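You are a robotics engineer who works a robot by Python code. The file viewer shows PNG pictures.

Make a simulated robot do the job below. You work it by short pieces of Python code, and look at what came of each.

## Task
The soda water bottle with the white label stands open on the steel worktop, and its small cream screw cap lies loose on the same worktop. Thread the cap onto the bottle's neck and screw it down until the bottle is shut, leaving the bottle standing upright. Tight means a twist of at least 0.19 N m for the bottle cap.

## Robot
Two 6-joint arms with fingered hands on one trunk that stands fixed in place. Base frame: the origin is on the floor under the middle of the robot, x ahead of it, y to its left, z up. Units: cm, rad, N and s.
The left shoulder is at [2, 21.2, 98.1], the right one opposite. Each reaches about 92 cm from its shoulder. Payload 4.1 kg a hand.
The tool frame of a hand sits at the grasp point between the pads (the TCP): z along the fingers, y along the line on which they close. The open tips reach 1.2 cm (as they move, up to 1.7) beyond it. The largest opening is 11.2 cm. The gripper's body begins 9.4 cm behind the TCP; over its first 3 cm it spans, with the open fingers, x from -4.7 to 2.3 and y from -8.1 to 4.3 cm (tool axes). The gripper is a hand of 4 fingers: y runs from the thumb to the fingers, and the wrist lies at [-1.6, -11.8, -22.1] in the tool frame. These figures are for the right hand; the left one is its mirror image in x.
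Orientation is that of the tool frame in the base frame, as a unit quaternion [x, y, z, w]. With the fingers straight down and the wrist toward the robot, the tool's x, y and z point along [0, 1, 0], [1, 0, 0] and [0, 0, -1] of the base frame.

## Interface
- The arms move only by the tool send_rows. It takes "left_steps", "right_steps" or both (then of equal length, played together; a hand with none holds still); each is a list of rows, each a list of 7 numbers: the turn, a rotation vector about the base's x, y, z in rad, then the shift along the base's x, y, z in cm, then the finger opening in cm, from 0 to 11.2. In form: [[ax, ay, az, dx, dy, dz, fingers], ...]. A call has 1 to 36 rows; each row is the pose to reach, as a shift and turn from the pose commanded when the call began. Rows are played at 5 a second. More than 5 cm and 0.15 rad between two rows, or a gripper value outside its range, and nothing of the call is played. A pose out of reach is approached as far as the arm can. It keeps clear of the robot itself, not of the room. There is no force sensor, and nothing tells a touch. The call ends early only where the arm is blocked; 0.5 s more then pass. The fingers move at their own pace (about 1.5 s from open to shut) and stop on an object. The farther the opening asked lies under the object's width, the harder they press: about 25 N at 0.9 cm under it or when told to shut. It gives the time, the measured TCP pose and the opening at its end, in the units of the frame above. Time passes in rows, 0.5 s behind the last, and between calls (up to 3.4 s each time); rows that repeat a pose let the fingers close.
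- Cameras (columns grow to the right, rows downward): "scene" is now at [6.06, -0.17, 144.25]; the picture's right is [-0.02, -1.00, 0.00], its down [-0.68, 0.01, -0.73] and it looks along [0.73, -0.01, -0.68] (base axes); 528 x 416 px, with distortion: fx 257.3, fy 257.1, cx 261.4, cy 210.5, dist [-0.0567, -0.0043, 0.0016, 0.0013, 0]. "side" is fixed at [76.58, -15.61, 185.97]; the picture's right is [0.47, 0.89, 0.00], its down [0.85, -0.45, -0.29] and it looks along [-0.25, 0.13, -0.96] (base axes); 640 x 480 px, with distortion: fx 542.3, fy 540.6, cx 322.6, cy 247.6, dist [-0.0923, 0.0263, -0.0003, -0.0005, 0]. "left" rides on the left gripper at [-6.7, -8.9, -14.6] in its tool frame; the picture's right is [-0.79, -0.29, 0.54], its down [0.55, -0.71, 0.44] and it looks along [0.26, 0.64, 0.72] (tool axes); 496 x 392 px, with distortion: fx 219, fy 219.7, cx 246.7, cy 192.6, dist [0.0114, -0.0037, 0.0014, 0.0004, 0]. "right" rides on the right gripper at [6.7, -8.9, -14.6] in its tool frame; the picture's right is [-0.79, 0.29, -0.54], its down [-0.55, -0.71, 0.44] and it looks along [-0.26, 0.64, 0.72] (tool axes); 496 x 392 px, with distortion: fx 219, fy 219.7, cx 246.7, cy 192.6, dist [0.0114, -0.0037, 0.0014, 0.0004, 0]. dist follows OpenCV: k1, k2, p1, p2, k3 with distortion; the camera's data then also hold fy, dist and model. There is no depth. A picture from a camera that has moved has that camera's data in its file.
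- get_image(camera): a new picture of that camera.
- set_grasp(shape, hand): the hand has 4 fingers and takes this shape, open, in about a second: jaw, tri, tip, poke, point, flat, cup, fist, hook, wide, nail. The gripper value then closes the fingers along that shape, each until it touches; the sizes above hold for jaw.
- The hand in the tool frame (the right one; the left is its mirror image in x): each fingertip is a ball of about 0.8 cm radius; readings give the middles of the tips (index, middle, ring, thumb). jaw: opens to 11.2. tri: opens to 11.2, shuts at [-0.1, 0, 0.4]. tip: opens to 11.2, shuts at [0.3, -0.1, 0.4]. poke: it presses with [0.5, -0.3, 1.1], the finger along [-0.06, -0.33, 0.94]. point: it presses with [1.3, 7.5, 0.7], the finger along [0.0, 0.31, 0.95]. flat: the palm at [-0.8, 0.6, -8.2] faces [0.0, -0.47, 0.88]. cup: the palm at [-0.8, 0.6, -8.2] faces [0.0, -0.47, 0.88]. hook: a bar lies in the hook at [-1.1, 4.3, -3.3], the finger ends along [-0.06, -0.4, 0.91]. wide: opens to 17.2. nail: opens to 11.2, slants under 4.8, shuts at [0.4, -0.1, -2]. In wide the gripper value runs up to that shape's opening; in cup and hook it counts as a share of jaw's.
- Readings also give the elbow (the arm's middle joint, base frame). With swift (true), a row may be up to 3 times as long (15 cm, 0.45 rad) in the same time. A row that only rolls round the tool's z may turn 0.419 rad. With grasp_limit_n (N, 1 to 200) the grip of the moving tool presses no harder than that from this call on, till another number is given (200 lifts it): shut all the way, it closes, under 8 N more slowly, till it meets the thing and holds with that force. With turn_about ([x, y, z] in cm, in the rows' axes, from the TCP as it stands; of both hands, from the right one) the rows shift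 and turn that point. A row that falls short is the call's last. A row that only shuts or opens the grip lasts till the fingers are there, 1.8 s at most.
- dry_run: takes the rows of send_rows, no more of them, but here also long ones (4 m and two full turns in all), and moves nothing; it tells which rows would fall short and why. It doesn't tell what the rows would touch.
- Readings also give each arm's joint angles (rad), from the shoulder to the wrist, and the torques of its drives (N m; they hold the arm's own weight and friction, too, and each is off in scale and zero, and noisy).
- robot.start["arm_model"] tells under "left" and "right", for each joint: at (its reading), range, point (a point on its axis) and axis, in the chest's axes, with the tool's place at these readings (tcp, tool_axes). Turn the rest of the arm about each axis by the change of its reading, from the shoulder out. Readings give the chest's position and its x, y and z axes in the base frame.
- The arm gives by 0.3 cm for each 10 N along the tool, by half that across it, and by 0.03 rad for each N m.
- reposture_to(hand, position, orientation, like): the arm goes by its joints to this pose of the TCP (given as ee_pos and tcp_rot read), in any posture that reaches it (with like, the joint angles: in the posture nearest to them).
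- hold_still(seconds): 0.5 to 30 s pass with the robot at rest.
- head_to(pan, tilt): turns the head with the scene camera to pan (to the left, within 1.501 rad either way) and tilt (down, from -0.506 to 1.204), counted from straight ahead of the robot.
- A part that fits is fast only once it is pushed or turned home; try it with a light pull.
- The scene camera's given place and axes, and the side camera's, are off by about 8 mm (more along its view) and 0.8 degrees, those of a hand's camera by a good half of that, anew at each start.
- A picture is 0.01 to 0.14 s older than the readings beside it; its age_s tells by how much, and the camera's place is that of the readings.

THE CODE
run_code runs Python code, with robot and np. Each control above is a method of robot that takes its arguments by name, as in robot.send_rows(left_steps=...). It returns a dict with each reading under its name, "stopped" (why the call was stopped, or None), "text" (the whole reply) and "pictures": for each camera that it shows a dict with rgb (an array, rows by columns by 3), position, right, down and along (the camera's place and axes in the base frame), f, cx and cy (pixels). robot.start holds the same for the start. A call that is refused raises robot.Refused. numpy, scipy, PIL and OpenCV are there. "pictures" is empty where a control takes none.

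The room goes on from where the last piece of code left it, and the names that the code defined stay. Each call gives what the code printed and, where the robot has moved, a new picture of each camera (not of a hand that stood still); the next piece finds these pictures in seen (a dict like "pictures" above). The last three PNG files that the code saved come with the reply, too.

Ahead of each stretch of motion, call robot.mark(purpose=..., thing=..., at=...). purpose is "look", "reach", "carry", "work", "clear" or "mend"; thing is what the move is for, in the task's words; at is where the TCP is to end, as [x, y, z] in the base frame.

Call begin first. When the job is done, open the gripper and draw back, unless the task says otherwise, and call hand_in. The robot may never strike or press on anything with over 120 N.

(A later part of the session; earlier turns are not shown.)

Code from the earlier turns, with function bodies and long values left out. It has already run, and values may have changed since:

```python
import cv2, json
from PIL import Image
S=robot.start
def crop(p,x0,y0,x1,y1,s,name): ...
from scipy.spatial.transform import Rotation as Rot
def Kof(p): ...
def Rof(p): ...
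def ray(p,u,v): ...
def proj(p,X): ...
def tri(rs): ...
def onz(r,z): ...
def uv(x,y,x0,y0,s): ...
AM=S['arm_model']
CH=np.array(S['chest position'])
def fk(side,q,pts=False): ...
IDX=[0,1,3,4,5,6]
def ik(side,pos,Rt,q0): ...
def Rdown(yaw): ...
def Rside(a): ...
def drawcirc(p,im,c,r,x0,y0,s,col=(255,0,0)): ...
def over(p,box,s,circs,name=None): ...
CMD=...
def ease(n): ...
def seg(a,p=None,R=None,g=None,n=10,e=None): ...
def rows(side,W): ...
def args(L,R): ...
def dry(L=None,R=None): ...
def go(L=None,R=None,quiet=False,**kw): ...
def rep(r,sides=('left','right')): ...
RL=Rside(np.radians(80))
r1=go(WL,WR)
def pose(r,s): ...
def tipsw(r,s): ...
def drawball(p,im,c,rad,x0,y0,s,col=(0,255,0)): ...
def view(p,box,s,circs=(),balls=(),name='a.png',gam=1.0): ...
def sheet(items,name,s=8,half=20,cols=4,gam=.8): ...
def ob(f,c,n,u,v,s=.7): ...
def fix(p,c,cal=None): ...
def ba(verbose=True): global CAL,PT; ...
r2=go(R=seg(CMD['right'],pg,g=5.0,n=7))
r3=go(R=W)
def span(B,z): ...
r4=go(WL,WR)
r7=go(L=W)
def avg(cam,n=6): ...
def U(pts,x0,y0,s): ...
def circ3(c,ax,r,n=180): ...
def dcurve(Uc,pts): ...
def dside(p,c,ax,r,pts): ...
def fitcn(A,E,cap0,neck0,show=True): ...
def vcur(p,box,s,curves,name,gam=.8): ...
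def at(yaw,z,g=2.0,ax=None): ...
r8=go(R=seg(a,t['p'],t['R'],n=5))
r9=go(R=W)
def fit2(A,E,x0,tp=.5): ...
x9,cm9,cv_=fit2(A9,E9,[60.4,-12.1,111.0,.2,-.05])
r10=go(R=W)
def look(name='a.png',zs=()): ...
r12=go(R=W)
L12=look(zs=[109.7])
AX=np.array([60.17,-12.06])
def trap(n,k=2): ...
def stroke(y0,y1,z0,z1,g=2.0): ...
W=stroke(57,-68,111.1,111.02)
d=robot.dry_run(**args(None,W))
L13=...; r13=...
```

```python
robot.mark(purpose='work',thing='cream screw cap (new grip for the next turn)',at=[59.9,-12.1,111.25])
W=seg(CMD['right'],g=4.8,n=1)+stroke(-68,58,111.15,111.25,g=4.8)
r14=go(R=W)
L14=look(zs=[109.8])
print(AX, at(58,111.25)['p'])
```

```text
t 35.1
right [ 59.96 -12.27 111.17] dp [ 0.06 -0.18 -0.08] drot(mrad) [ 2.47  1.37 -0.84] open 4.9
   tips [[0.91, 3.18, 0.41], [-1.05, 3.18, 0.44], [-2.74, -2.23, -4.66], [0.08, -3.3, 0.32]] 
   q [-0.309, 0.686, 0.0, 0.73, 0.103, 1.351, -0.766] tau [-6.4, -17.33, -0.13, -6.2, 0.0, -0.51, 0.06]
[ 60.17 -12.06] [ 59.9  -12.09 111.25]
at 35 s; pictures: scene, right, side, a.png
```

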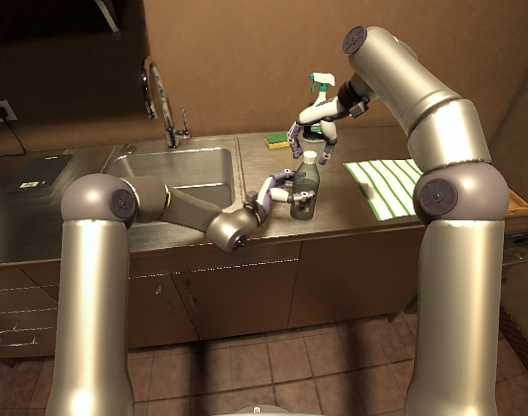

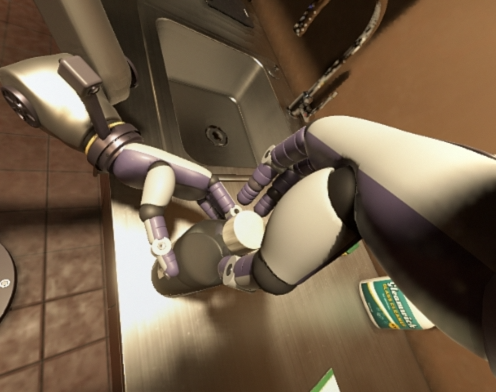

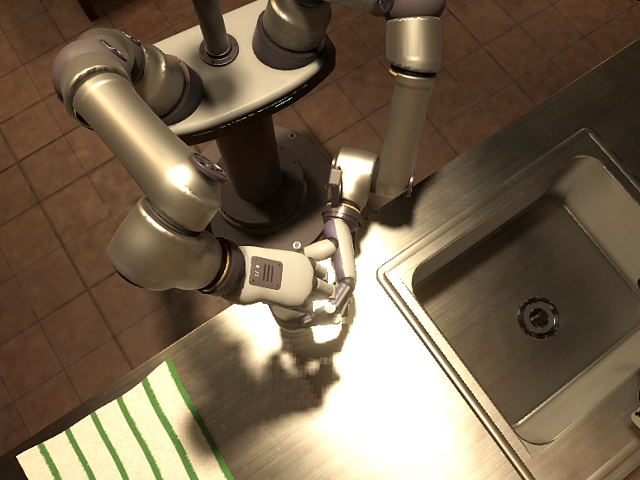

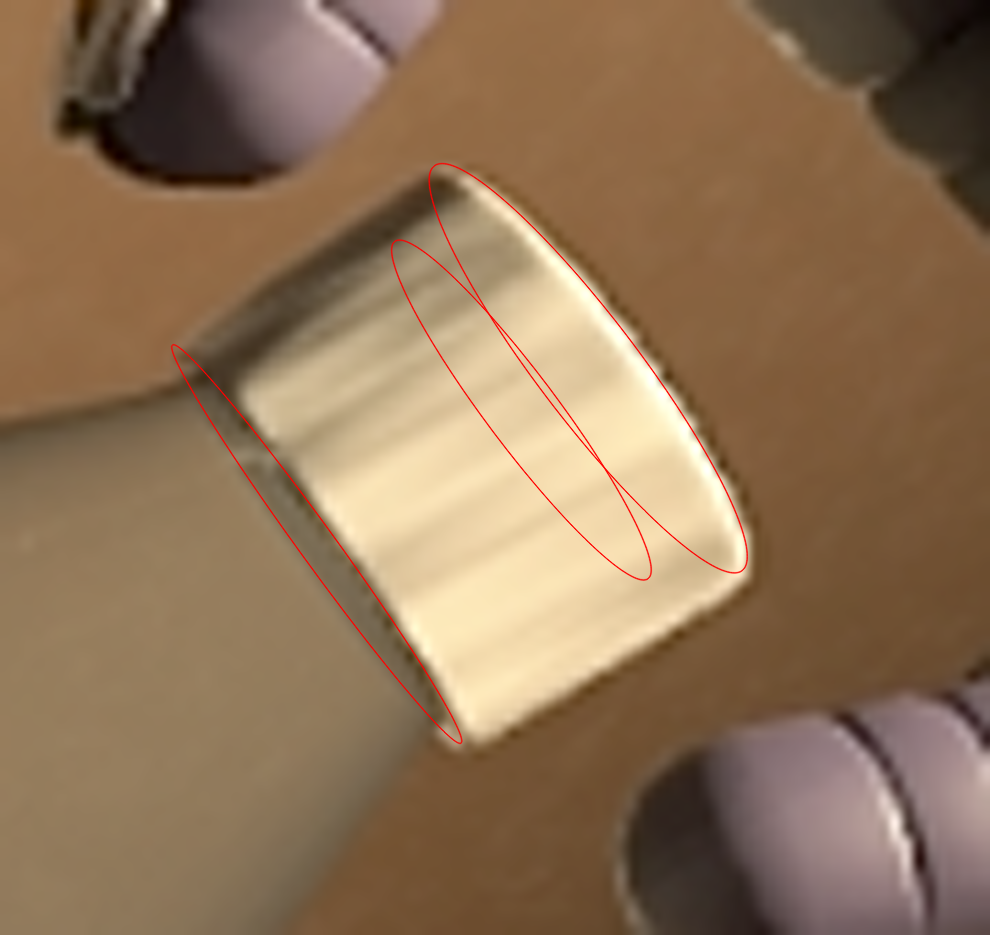

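```python
W=seg(CMD['right'],g=2.0,n=1)+stroke(58,-68,111.2,111.0)
robot.mark(purpose='work',thing='cream screw cap',at=[float(v) for v in W[-1]['p']])
r15=go(R=W); rep(r15,['left'])
L15=look(zs=[109.65])
def lab(Ls,name='b.png'):
    T=[cv2.resize((255*(l['rgb'][255:335,145:245]/255.)**.6).astype(np.uint8),None,fx=5,fy=5,interpolation=cv2.INTER_CUBIC) for l in Ls]
    Image.fromarray(np.hstack(T)).save(name)
lab([L12,L13,L15])
```

```text
t 40.1
right [ 60.23 -11.86 110.99] dp [-0.07 -0.04 -0.01] drot(mrad) [-3.92 -0.76  0.23] open 2.72
   tips [[0.87, 1.97, 0.37], [-1.1, 2.23, 0.44], [-2.73, -2.32, -6.19], [-0.05, -2.06, 0.29]] 
   q [-0.59, 0.922, 0.0, 0.723, -0.942, 1.789, 1.655] tau [-6.4, -18.11, -0.07, -4.33, -1.0, 0.79, -0.01]
t 40.1
left [ 60.14 -12.21 102.15] dp [-0.16 -0.01  0.1 ] drot(mrad) [ 0.52 -5.98 -4.26] open 5.29
   tips [[-1.02, 3.62, 0.41], [1.1, 3.7, 0.5], [3.22, 3.66, -0.01], [0.03, -3.77, 0.3]] 
   q [-0.199, 0.852, 0.0, 1.752, 2.463, 0.89, -1.496] tau [-6.92, -15.75, -0.02, -5.17, 1.02, 1.33, 0.05]
at 40 s; pictures: scene, right, side, a.png, b.png
```

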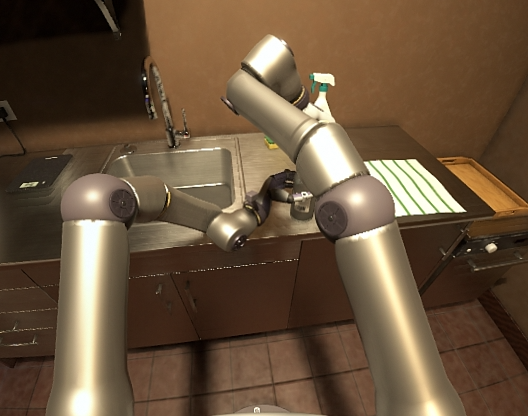

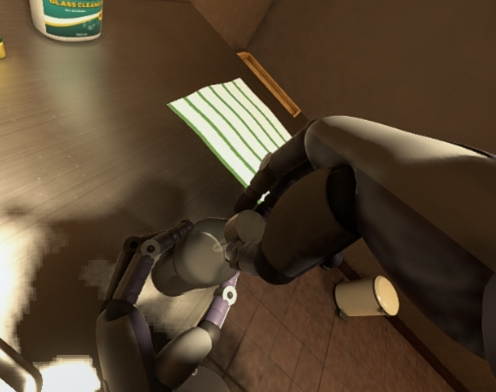

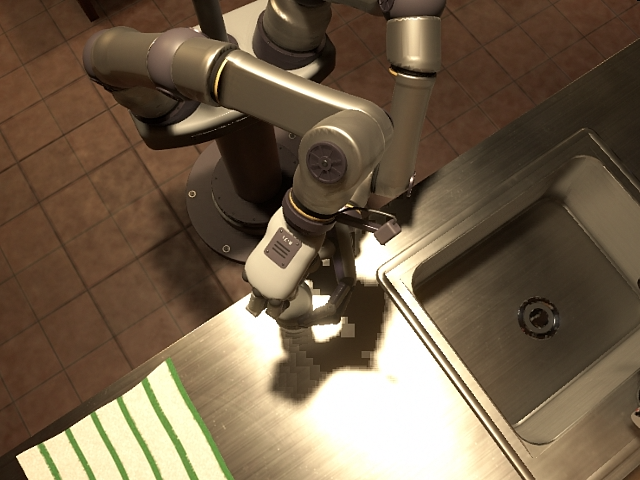

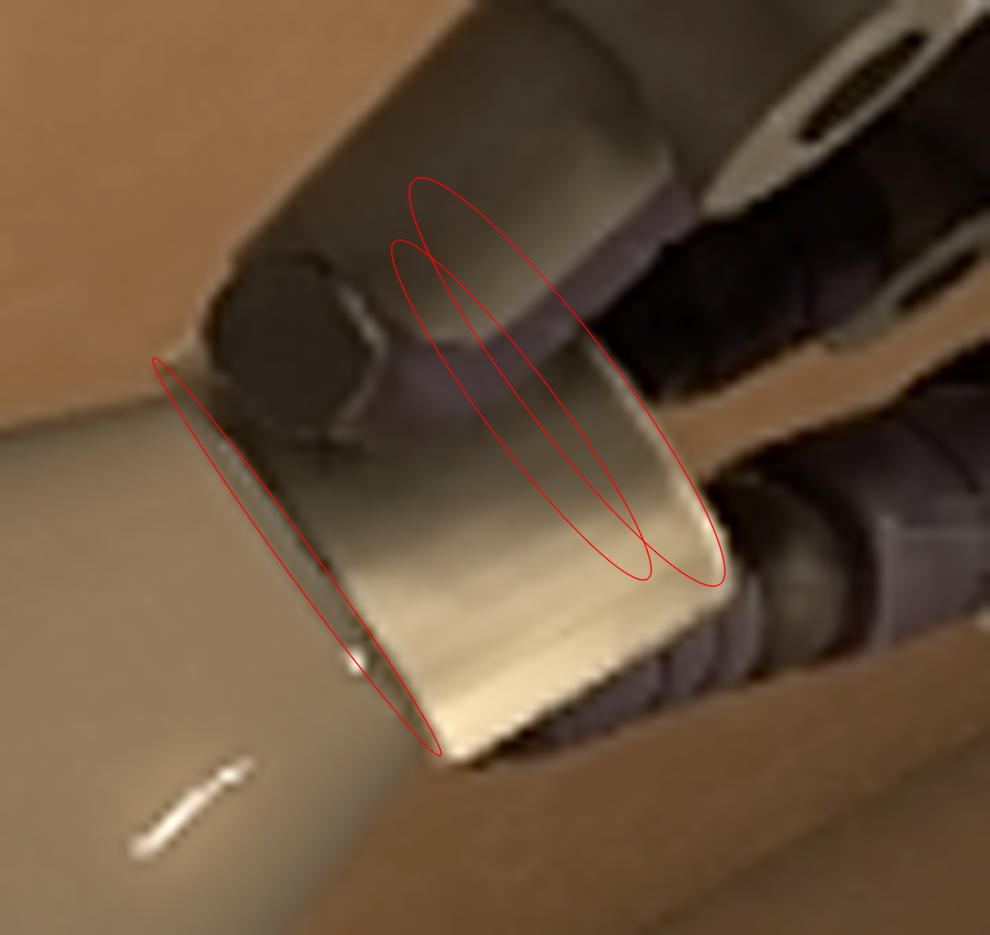

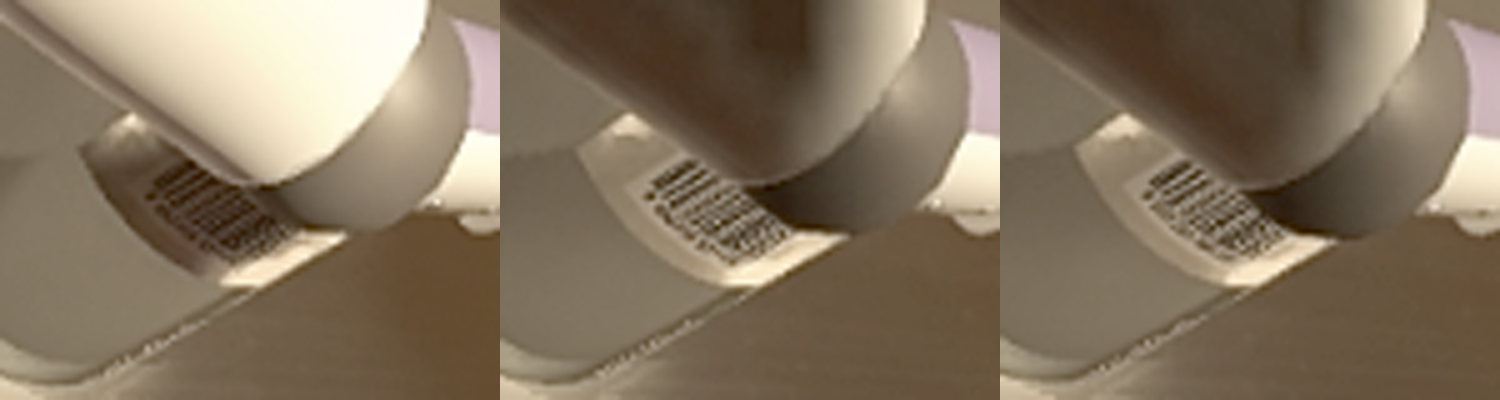

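```python
g=robot.get_image(camera='scene'); print([k for k in g if k!='pictures'])
def taus(n=30):
    T=[]
    for _ in range(n):
        g=robot.get_image(camera='scene')
        if 'right_joint torques' not in g: return None
        T.append(g['right_joint torques']+g['left_joint torques'])
    T=np.array(T); return T.mean(0),T.std(0)
T15=taus(); print(T15)
R15=avg('right',6)
robot.mark(purpose='work',thing='cream screw cap (new grip for the next turn)',at=[59.9,-12.1,111.1])
W=seg(CMD['right'],g=4.8,n=1)+stroke(-68,58,111.0,111.12,g=4.8)
r16=go(R=W)
L16=look(zs=[109.66])
```

```text
['stopped', 'text', 'taken']
None
t 45.4
right [ 59.87 -12.06 111.  ] dp [-0.03  0.03 -0.12] drot(mrad) [0.   0.   5.48] open 4.81
   tips [[0.95, 3.18, 0.3], [-1.12, 3.14, 0.38], [-2.71, -2.12, -4.6], [-0.06, -3.2, 0.28]] 
   q [-0.309, 0.684, 0.0, 0.738, 0.103, 1.346, -0.77] tau [-6.71, -17.64, -0.01, -6.5, -0.06, -0.51, 0.04]
at 45 s; pictures: scene, right, side, a.png
```

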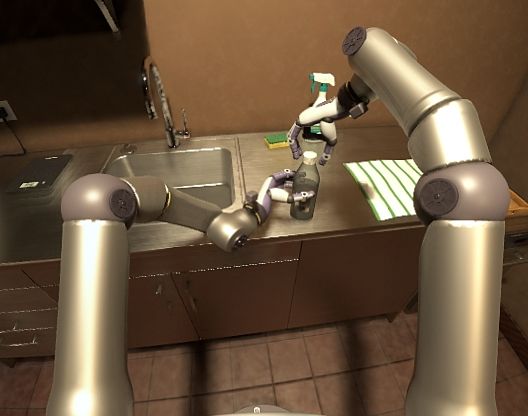

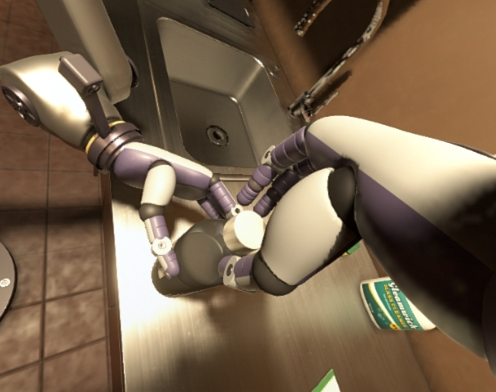

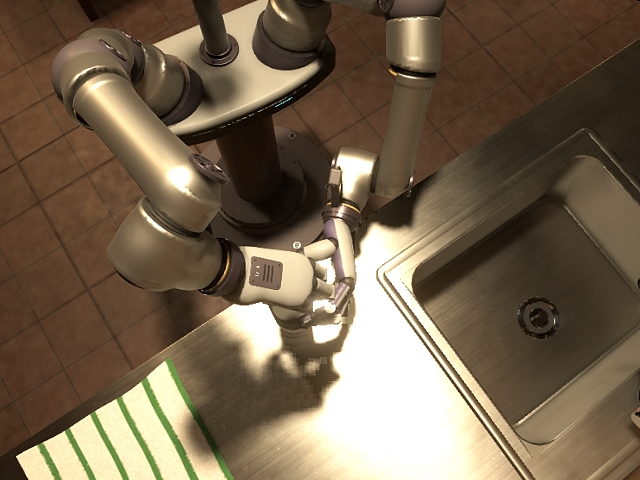

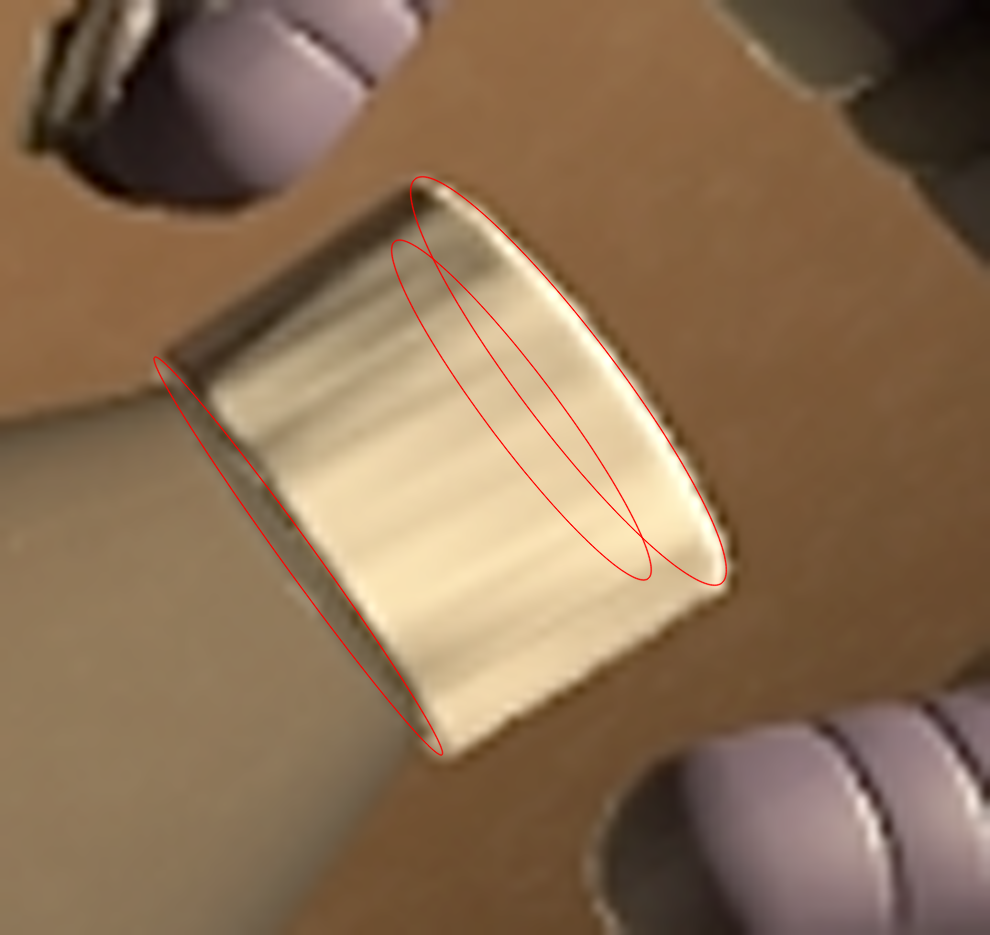

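```python
W=seg(CMD['right'],g=1.0,n=1)+stroke(58,0,111.1,111.0,g=1.0)
robot.mark(purpose='work',thing='cream screw cap',at=[float(v) for v in at(-68,110.9)['p']])
r17=go(R=W); rep(r17,['left'])
L17=look(zs=[109.6]); R17=avg('right',6)
lab([L12,L16,L17])
def unwrap(p,zb,r_=1.63,nk=None):
    nk=x9[5:8] if nk is None else nk
    v=np.array(p['position'])[:2]-nk[:2]; a0=np.arctan2(v[1],v[0])
    th=a0+np.radians(np.arange(-80,80.1,.25)); zz=np.linspace(zb+1.9,zb+.1,60)
    TH,Z=np.meshgrid(th,zz); X=np.c_[nk[0]+r_*np.cos(TH.ravel()),nk[1]+r_*np.sin(TH.ravel()),Z.ravel()]
    Uc=proj(p,X).reshape(*TH.shape,2).astype(np.float32)
    return cv2.remap(p['rgb'],Uc[...,0],Uc[...,1],cv2.INTER_CUBIC)
def hp(im):
    g=np.log(im.astype(float).mean(2)+5); g=g-cv2.GaussianBlur(g,(0,0),30,sigmaY=.1); return np.clip(128+g*1100,0,255).astype(np.uint8)
Image.fromarray(cv2.resize(np.vstack([np.pad(hp(unwrap(l,z)),((0,6),(0,0))) for l,z in((L12,109.95),(L14,109.8),(L16,109.66),(L17,109.6))]),None,fx=1.6,fy=2)).save('c.png')
```

```text
t 48.5
right [ 59.97 -11.7  111.07] dp [-0.03  0.15  0.07] drot(mrad) [ 2.83 -2.83 16.97] open 2.59
   tips [[0.72, 1.45, 0.3], [-1.06, 2.26, 0.47], [-2.75, -2.48, -6.3], [-0.01, -1.79, 0.2]] 
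   q [-0.49, 0.483, 0.0, 1.386, -0.712, 0.909, 0.7] tau [-2.99, -14.27, 0.06, -6.84, -1.76, 0.48, 0.06]
t 48.5
left [ 60.08 -12.39 102.34] dp [-0.22 -0.19  0.29] drot(mrad) [ -1.64  -4.16 -14.39] open 5.33
   tips [[-0.88, 3.61, 0.52], [1.11, 3.81, 0.43], [3.16, 3.83, 0.09], [0.0, -3.71, 0.29]] 
   q [-0.201, 0.853, 0.0, 1.738, 2.443, 0.881, -1.48] tau [-3.8, -15.8, 0.21, -4.08, 1.16, 0.94, -0.02]
at 48 s; pictures: scene, right, side, a.png, b.png, c.png
```

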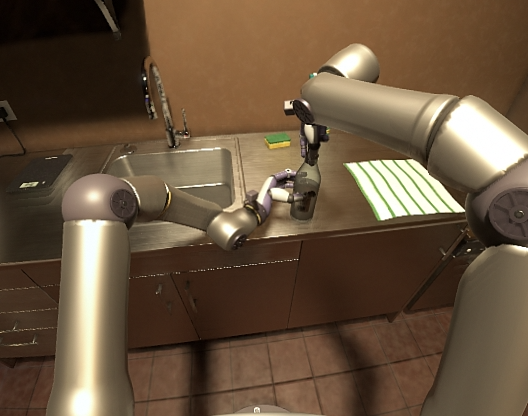

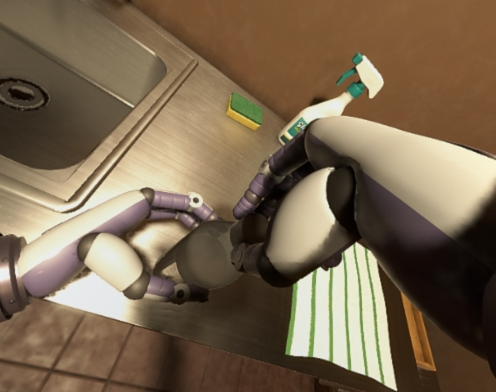

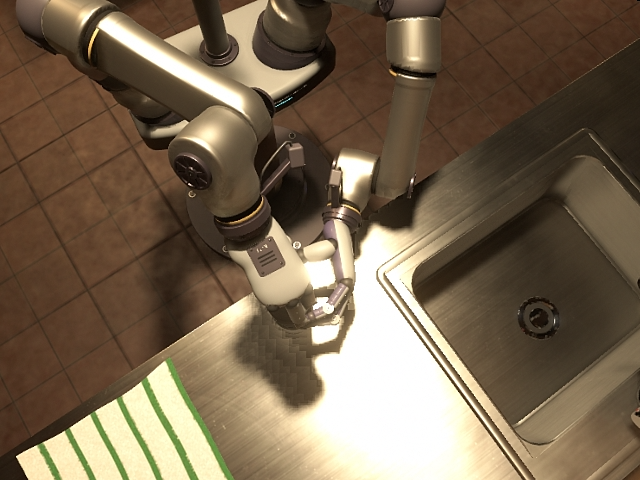

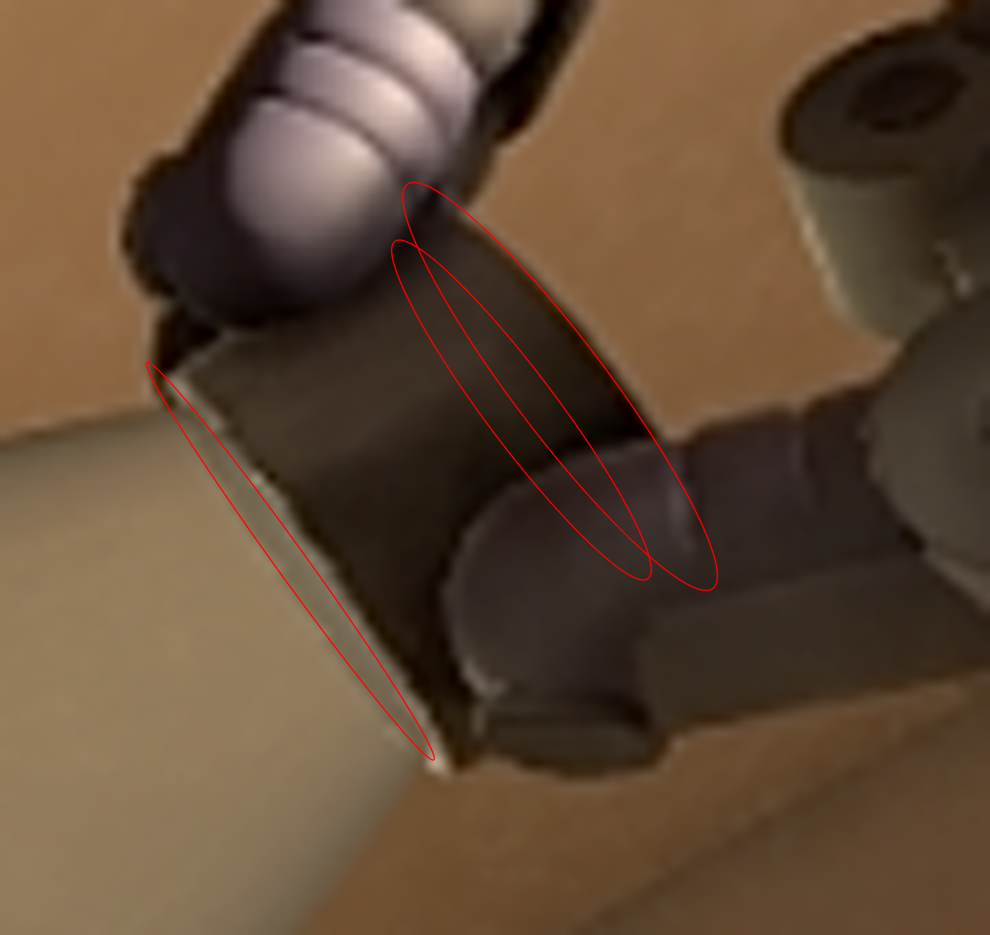

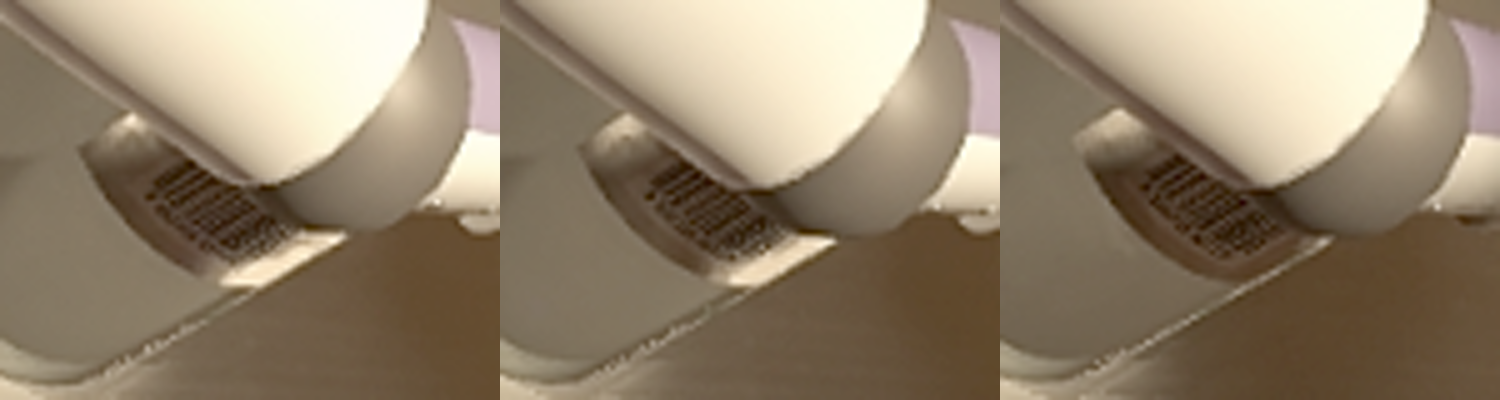

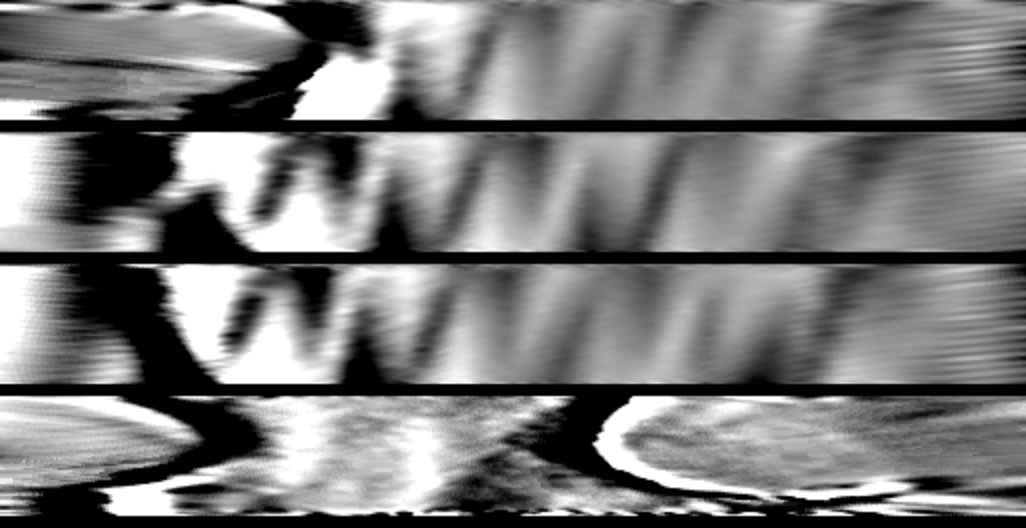

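```python
def chain(side,q):
    m=AM[side]; R=np.eye(3); t=np.zeros(3); out=[]
    for i in IDX:
        a=np.array(m['axis'][i]); a=a/np.linalg.norm(a); p=np.array(m['point'][i])
        aw=R@a; pw=R@p+t+CH
        Ri=Rot.from_rotvec(a*(q[i]-m['at'][i])).as_matrix(); t=t+R@(p-Ri@p); R=R@Ri
        out.append((aw,pw/100,R.copy()))
    return out
def greg(side,q):
    ch=chain(side,q); Y=np.zeros((6,24)); gz=np.array([0,0,9.81])
    for j,(a,p,_) in enumerate(ch):
        for k in range(j,6):
            _,pk,Rk=ch[k]
            Y[j,4*k]=a@np.cross(pk-p,gz)
            for e in range(3): Y[j,4*k+1+e]=a@np.cross(Rk[:,e]*.1,gz)
    return np.c_[Y,np.eye(6)*.1]
def Jt(side,q,c):
    return np.array([np.r_[np.cross(a,c/100-p),a] for a,p,_ in chain(side,q)])
sig=np.array([.5,.6,.3,.12,.1,.05])
free={'right':[S,r1,r2,r3,r4,r7,r8,r14,r16],'left':[S,r1,r2,r3,r4]}
for side in ('right',):
    Y=np.vstack([greg(side,r[side+'_joint angles'])/sig[:,None] for r in free[side]]); t=np.concatenate([np.array(r[side+'_joint torques'])[IDX]/sig for r in free[side]])
    th=np.linalg.solve(Y.T@Y+np.eye(30)*.3,Y.T@t); print('fit rms',np.sqrt(np.mean((Y@th-t)**2)))
    for nme,r in (('r9',r9),('r10',r10),('r12',r12),('r13',r13),('r15',r15),('r17',r17)):
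        q=r[side+'_joint angles']; d=np.array(r[side+'_joint torques'])[IDX]-greg(side,q)@th
        J=Jt(side,q,np.array([60.2,-12.05,110.7]))
        pri=np.array([15,15,15,.25,.25,1.]); H=J.T@(J/sig[:,None]**2)+np.diag(1/pri**2)
        w=np.linalg.solve(H,J.T@(d/sig**2)); print(nme,'dtau',d,'wrench on cap',w,'+-',np.sqrt(np.diag(np.linalg.inv(H))))
for nme,r,yaw in (('r13',r13,-68),('r15',r15,-68),('r16',r16,58),('r17',r17,0)):
    print(nme,'right by joints',1000*Rot.from_matrix(fk('right',r['right_joint angles'])[1]@Rdown(np.radians(yaw)).T).as_rotvec(),'left by joints',1000*Rot.from_matrix(fk('left',r['left_joint angles'])[1]@RL.T).as_rotvec(),'left read',1000*Rot.from_matrix(pose(r,'left')[1]@RL.T).as_rotvec())
view(R15,(205,175,285,285),8,name='a.png',gam=.5); _=view(R17,(205,175,285,285),8,name='b.png',gam=.5)
```

```text
fit rms 0.4234810449326755
r9 dtau [ 2.14  9.17  5.48 -0.    1.38 -0.08] wrench on cap [ -0.61   1.83 -16.03   0.02   0.01   0.04] +- [0.99 0.67 0.85 0.19 0.24 0.14]
r10 dtau [-0.55 -0.33  0.61  0.34  0.23  0.04] wrench on cap [-1.38  0.83 -0.35  0.04 -0.06  0.01] +- [1.   0.68 0.85 0.19 0.24 0.14]
r12 dtau [ 0.82  2.55  2.05 -0.06  0.12 -0.04] wrench on cap [ 0.67  0.75 -5.62  0.02 -0.09 -0.05] +- [1.03 0.69 0.84 0.19 0.24 0.14]
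r13 dtau [ 0.61  2.5   1.16  1.04  0.85 -0.15] wrench on cap [-3.35 -0.06 -4.51 -0.    0.05 -0.07] +- [1.03 0.84 0.86 0.16 0.24 0.14]
r15 dtau [ 0.46  0.55  1.5   0.67  0.82 -0.05] wrench on cap [-3.43 -0.47 -3.36 -0.05 -0.08 -0.1 ] +- [1.04 0.84 0.86 0.16 0.24 0.14]
r17 dtau [ 2.68 -0.44  0.19 -0.52  1.17  0.02] wrench on cap [-0.83 -4.46 -0.73 -0.09  0.04 -0.33] +- [1.06 0.76 0.8  0.17 0.24 0.12]
r13 right by joints [-2.61 -2.13  6.15] left by joints [-0.81 -2.49 -1.03] left read [-0.91 -1.08 -1.36]
r15 right by joints [-3.31  1.56  0.35] left by joints [-1.39 -4.43 -3.5 ] left read [ 0.52 -5.98 -4.26]
r16 right by joints [-0.46  0.79  3.78] left by joints [-0.35 -3.07  0.52] left read [ 0.17 -1.99 -0.28]
r17 right by joints [ 2.42 -5.29 17.52] left by joints [  0.73  -7.35 -15.68] left read [ -1.64  -4.16 -14.39]
at 48 s; pictures: a.png, b.png
```

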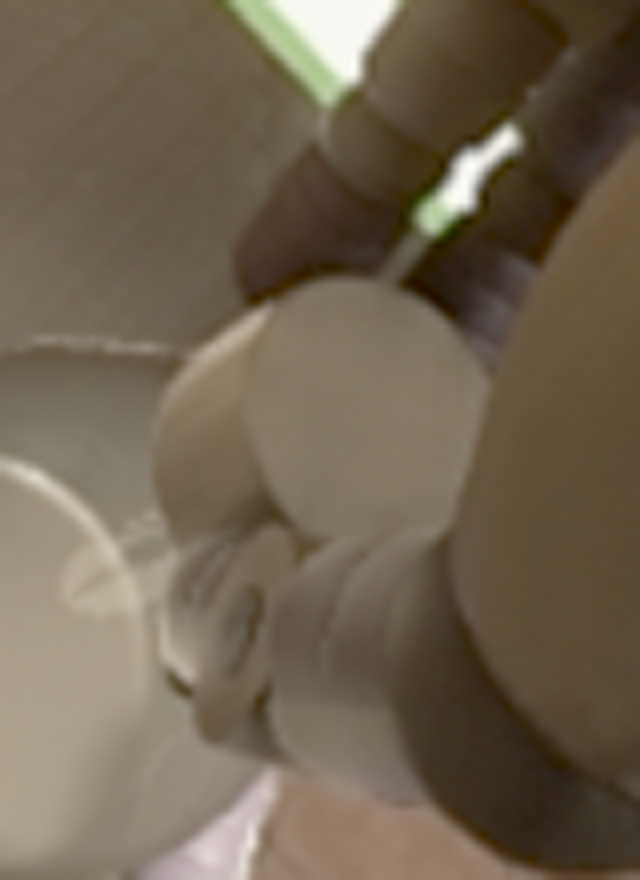

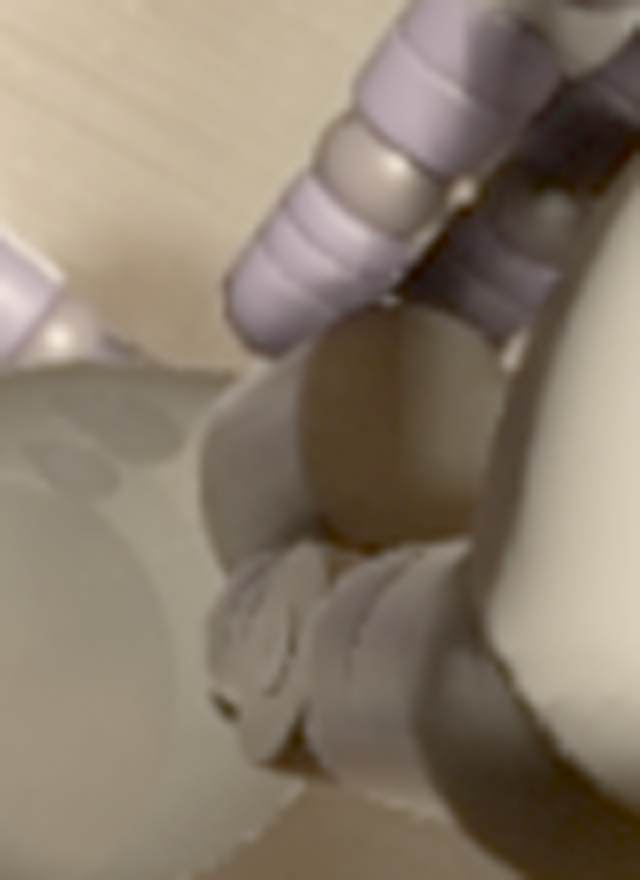

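```python
W=[at(y,111.0,1.0,ax=AX+[0,dy]) for y,dy in((-3,.12),(-7,.25),(-10,.32))]
robot.mark(purpose='work',thing='cream screw cap',at=[float(v) for v in W[-1]['p']])
r18=go(R=W); rep(r18,['left'])
r=r18; q=r['right_joint angles']; d=np.array(r['right_joint torques'])[IDX]-greg('right',q)@th
J=Jt('right',q,np.array([60.2,-12.05,110.7])); H=J.T@(J/sig[:,None]**2)+np.diag(1/pri**2)
print('wrench',np.linalg.solve(H,J.T@(d/sig**2)))
print('right by joints',1000*Rot.from_matrix(fk('right',q)[1]@Rdown(np.radians(-10)).T).as_rotvec(),'left by joints',1000*Rot.from_matrix(fk('left',r['left_joint angles'])[1]@RL.T).as_rotvec())
L18=look(zs=[109.6]); lab([L16,L17,L18])
```

```text
t 49.7
right [ 60.13 -11.44 111.27] dp [0.09 0.06 0.27] drot(mrad) [  3.12 -13.06   1.67] open 1.03
   tips [[0.67, 1.09, 0.35], [-1.13, 1.3, 0.36], [-2.75, -2.48, -6.3], [0.71, 0.02, -0.19]] 
   q [-0.52, 0.511, 0.0, 1.384, -0.831, 0.99, 0.96] tau [-5.17, -14.84, -0.11, -4.34, -0.59, 1.42, -0.19]
t 49.7
left [ 59.88 -12.44 102.31] dp [-0.42 -0.24  0.26] drot(mrad) [  2.48 -16.85  -7.34] open 5.21
   tips [[-0.97, 3.42, 0.39], [1.12, 3.47, 0.38], [3.15, 3.58, -0.01], [0.11, -3.96, 0.23]] 
   q [-0.202, 0.85, 0.0, 1.756, 2.463, 0.899, -1.508] tau [-0.13, -14.0, 0.08, -5.29, 2.21, -0.06, 0.16]
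wrench [-8.95 -2.54 -2.05 -0.06 -0.11 -0.05]
right by joints [  3.39 -11.96   0.72] left by joints [  1.59 -18.37  -7.59]
at 50 s; pictures: scene, right, side, a.png, b.png
```

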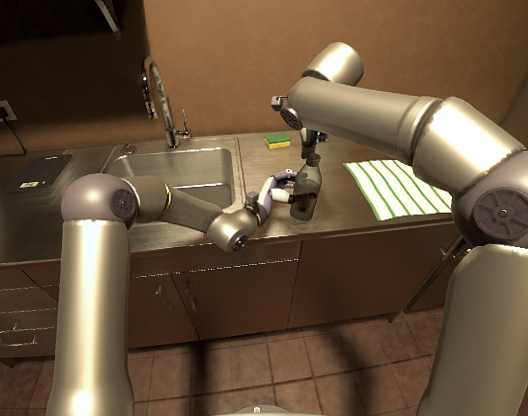

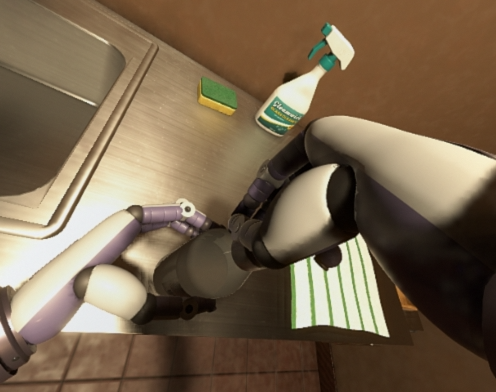

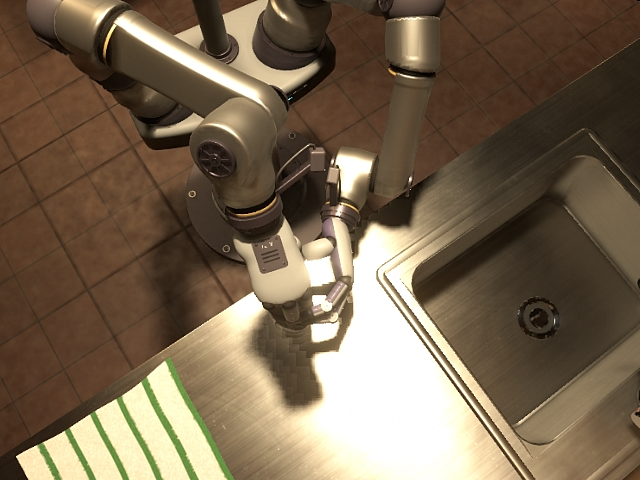

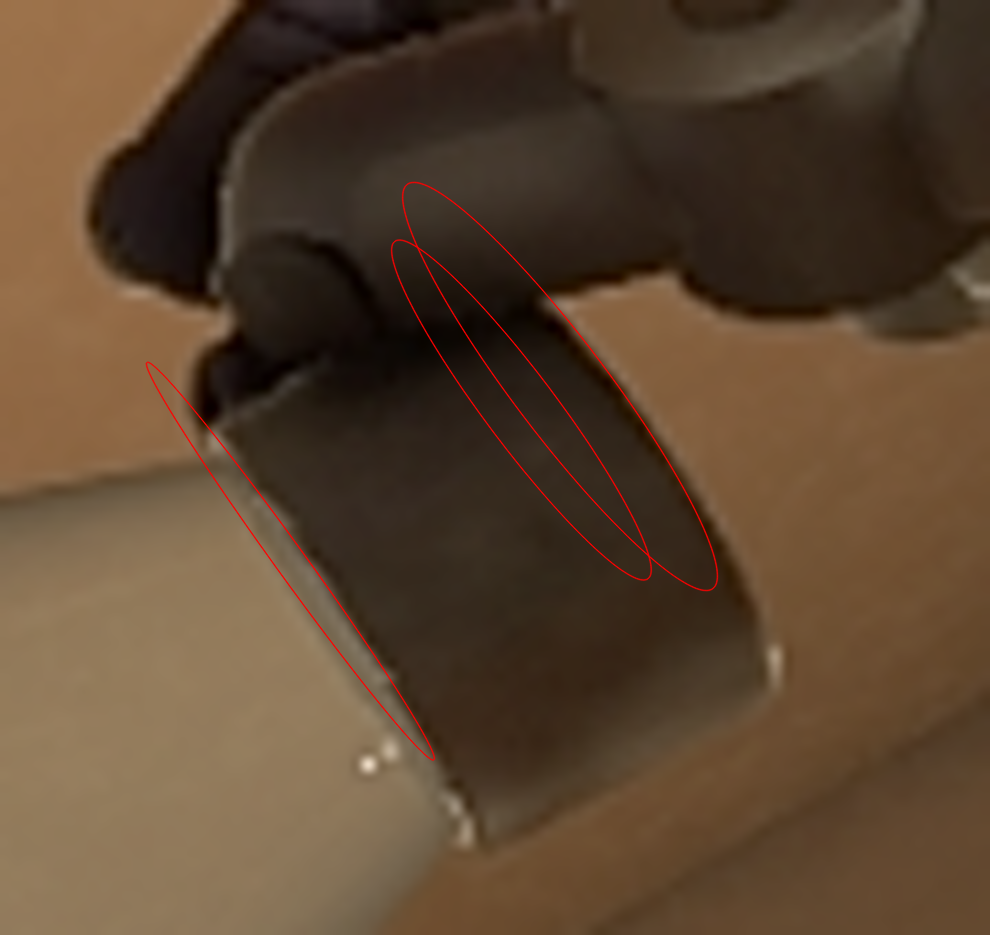

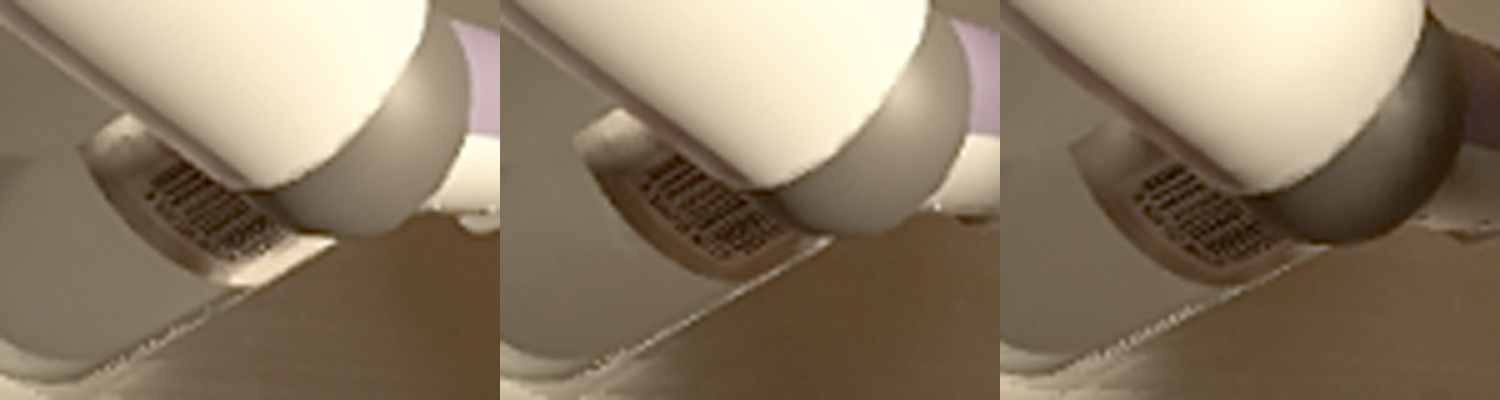

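```python
a=CMD['right']; p0=a['p']
robot.mark(purpose='clear',thing='cream screw cap',at=[float(p0[0]+1.0),float(p0[1]+1.2),115.0])
W=[dict(p=p0+d,R=a['R'],g=g_) for d,g_ in(([.35,.2,.15],1.0),([.85,.55,.25],1.0),([1.25,1.0,.5],1.0),([1.45,1.4,1.2],1.3),([1.4,1.5,2.3],2.2),([1.2,1.4,3.4],3.6),([1.0,1.2,4.0],4.8))]
r19=go(R=W); rep(r19,['left'])
L19=look(zs=[109.6]); lab([L16,L17,L19])
pl=dict(cm9['left'],rgb=L19['rgb']); nk=x9[5:8]
vcur(pl,(110,125,390,345),4,[circ3(np.r_[nk[:2],z],[0,0,1],r_) for z,r_ in((91.1,3.35),(104.8,3.35),(109.6,1.63),(111.585,1.63))],'c.png',.7)
```

```text
t 51.6
right [ 61.01 -10.29 114.98] dp [-0.03  0.01 -0.02] drot(mrad) [ 2.82 -0.25  0.38] open 4.25
   tips [[0.94, 3.16, 0.46], [-1.11, 3.12, 0.44], [-2.7, -2.08, -4.51], [-0.01, -3.18, 0.3]] 
   q [-0.559, 0.59, 0.0, 1.119, -0.754, 1.159, 0.834] tau [-5.8, -14.7, -0.08, -6.7, -1.29, -0.58, -0.01]
t 51.6
left [ 60.17 -12.16 102.15] dp [-0.13  0.04  0.1 ] drot(mrad) [-3.81 -2.34 -0.28] open 5.22
   tips [[-0.87, 3.56, 0.56], [1.15, 3.78, 0.35], [3.2, 3.78, 0.04], [-0.14, -3.79, 0.33]] 
   q [-0.197, 0.853, 0.0, 1.752, 2.468, 0.892, -1.499] tau [-9.69, -16.47, 0.12, -4.36, 0.66, 1.56, -0.05]
at 52 s; pictures: scene, right, left, side, a.png, b.png, c.png
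```

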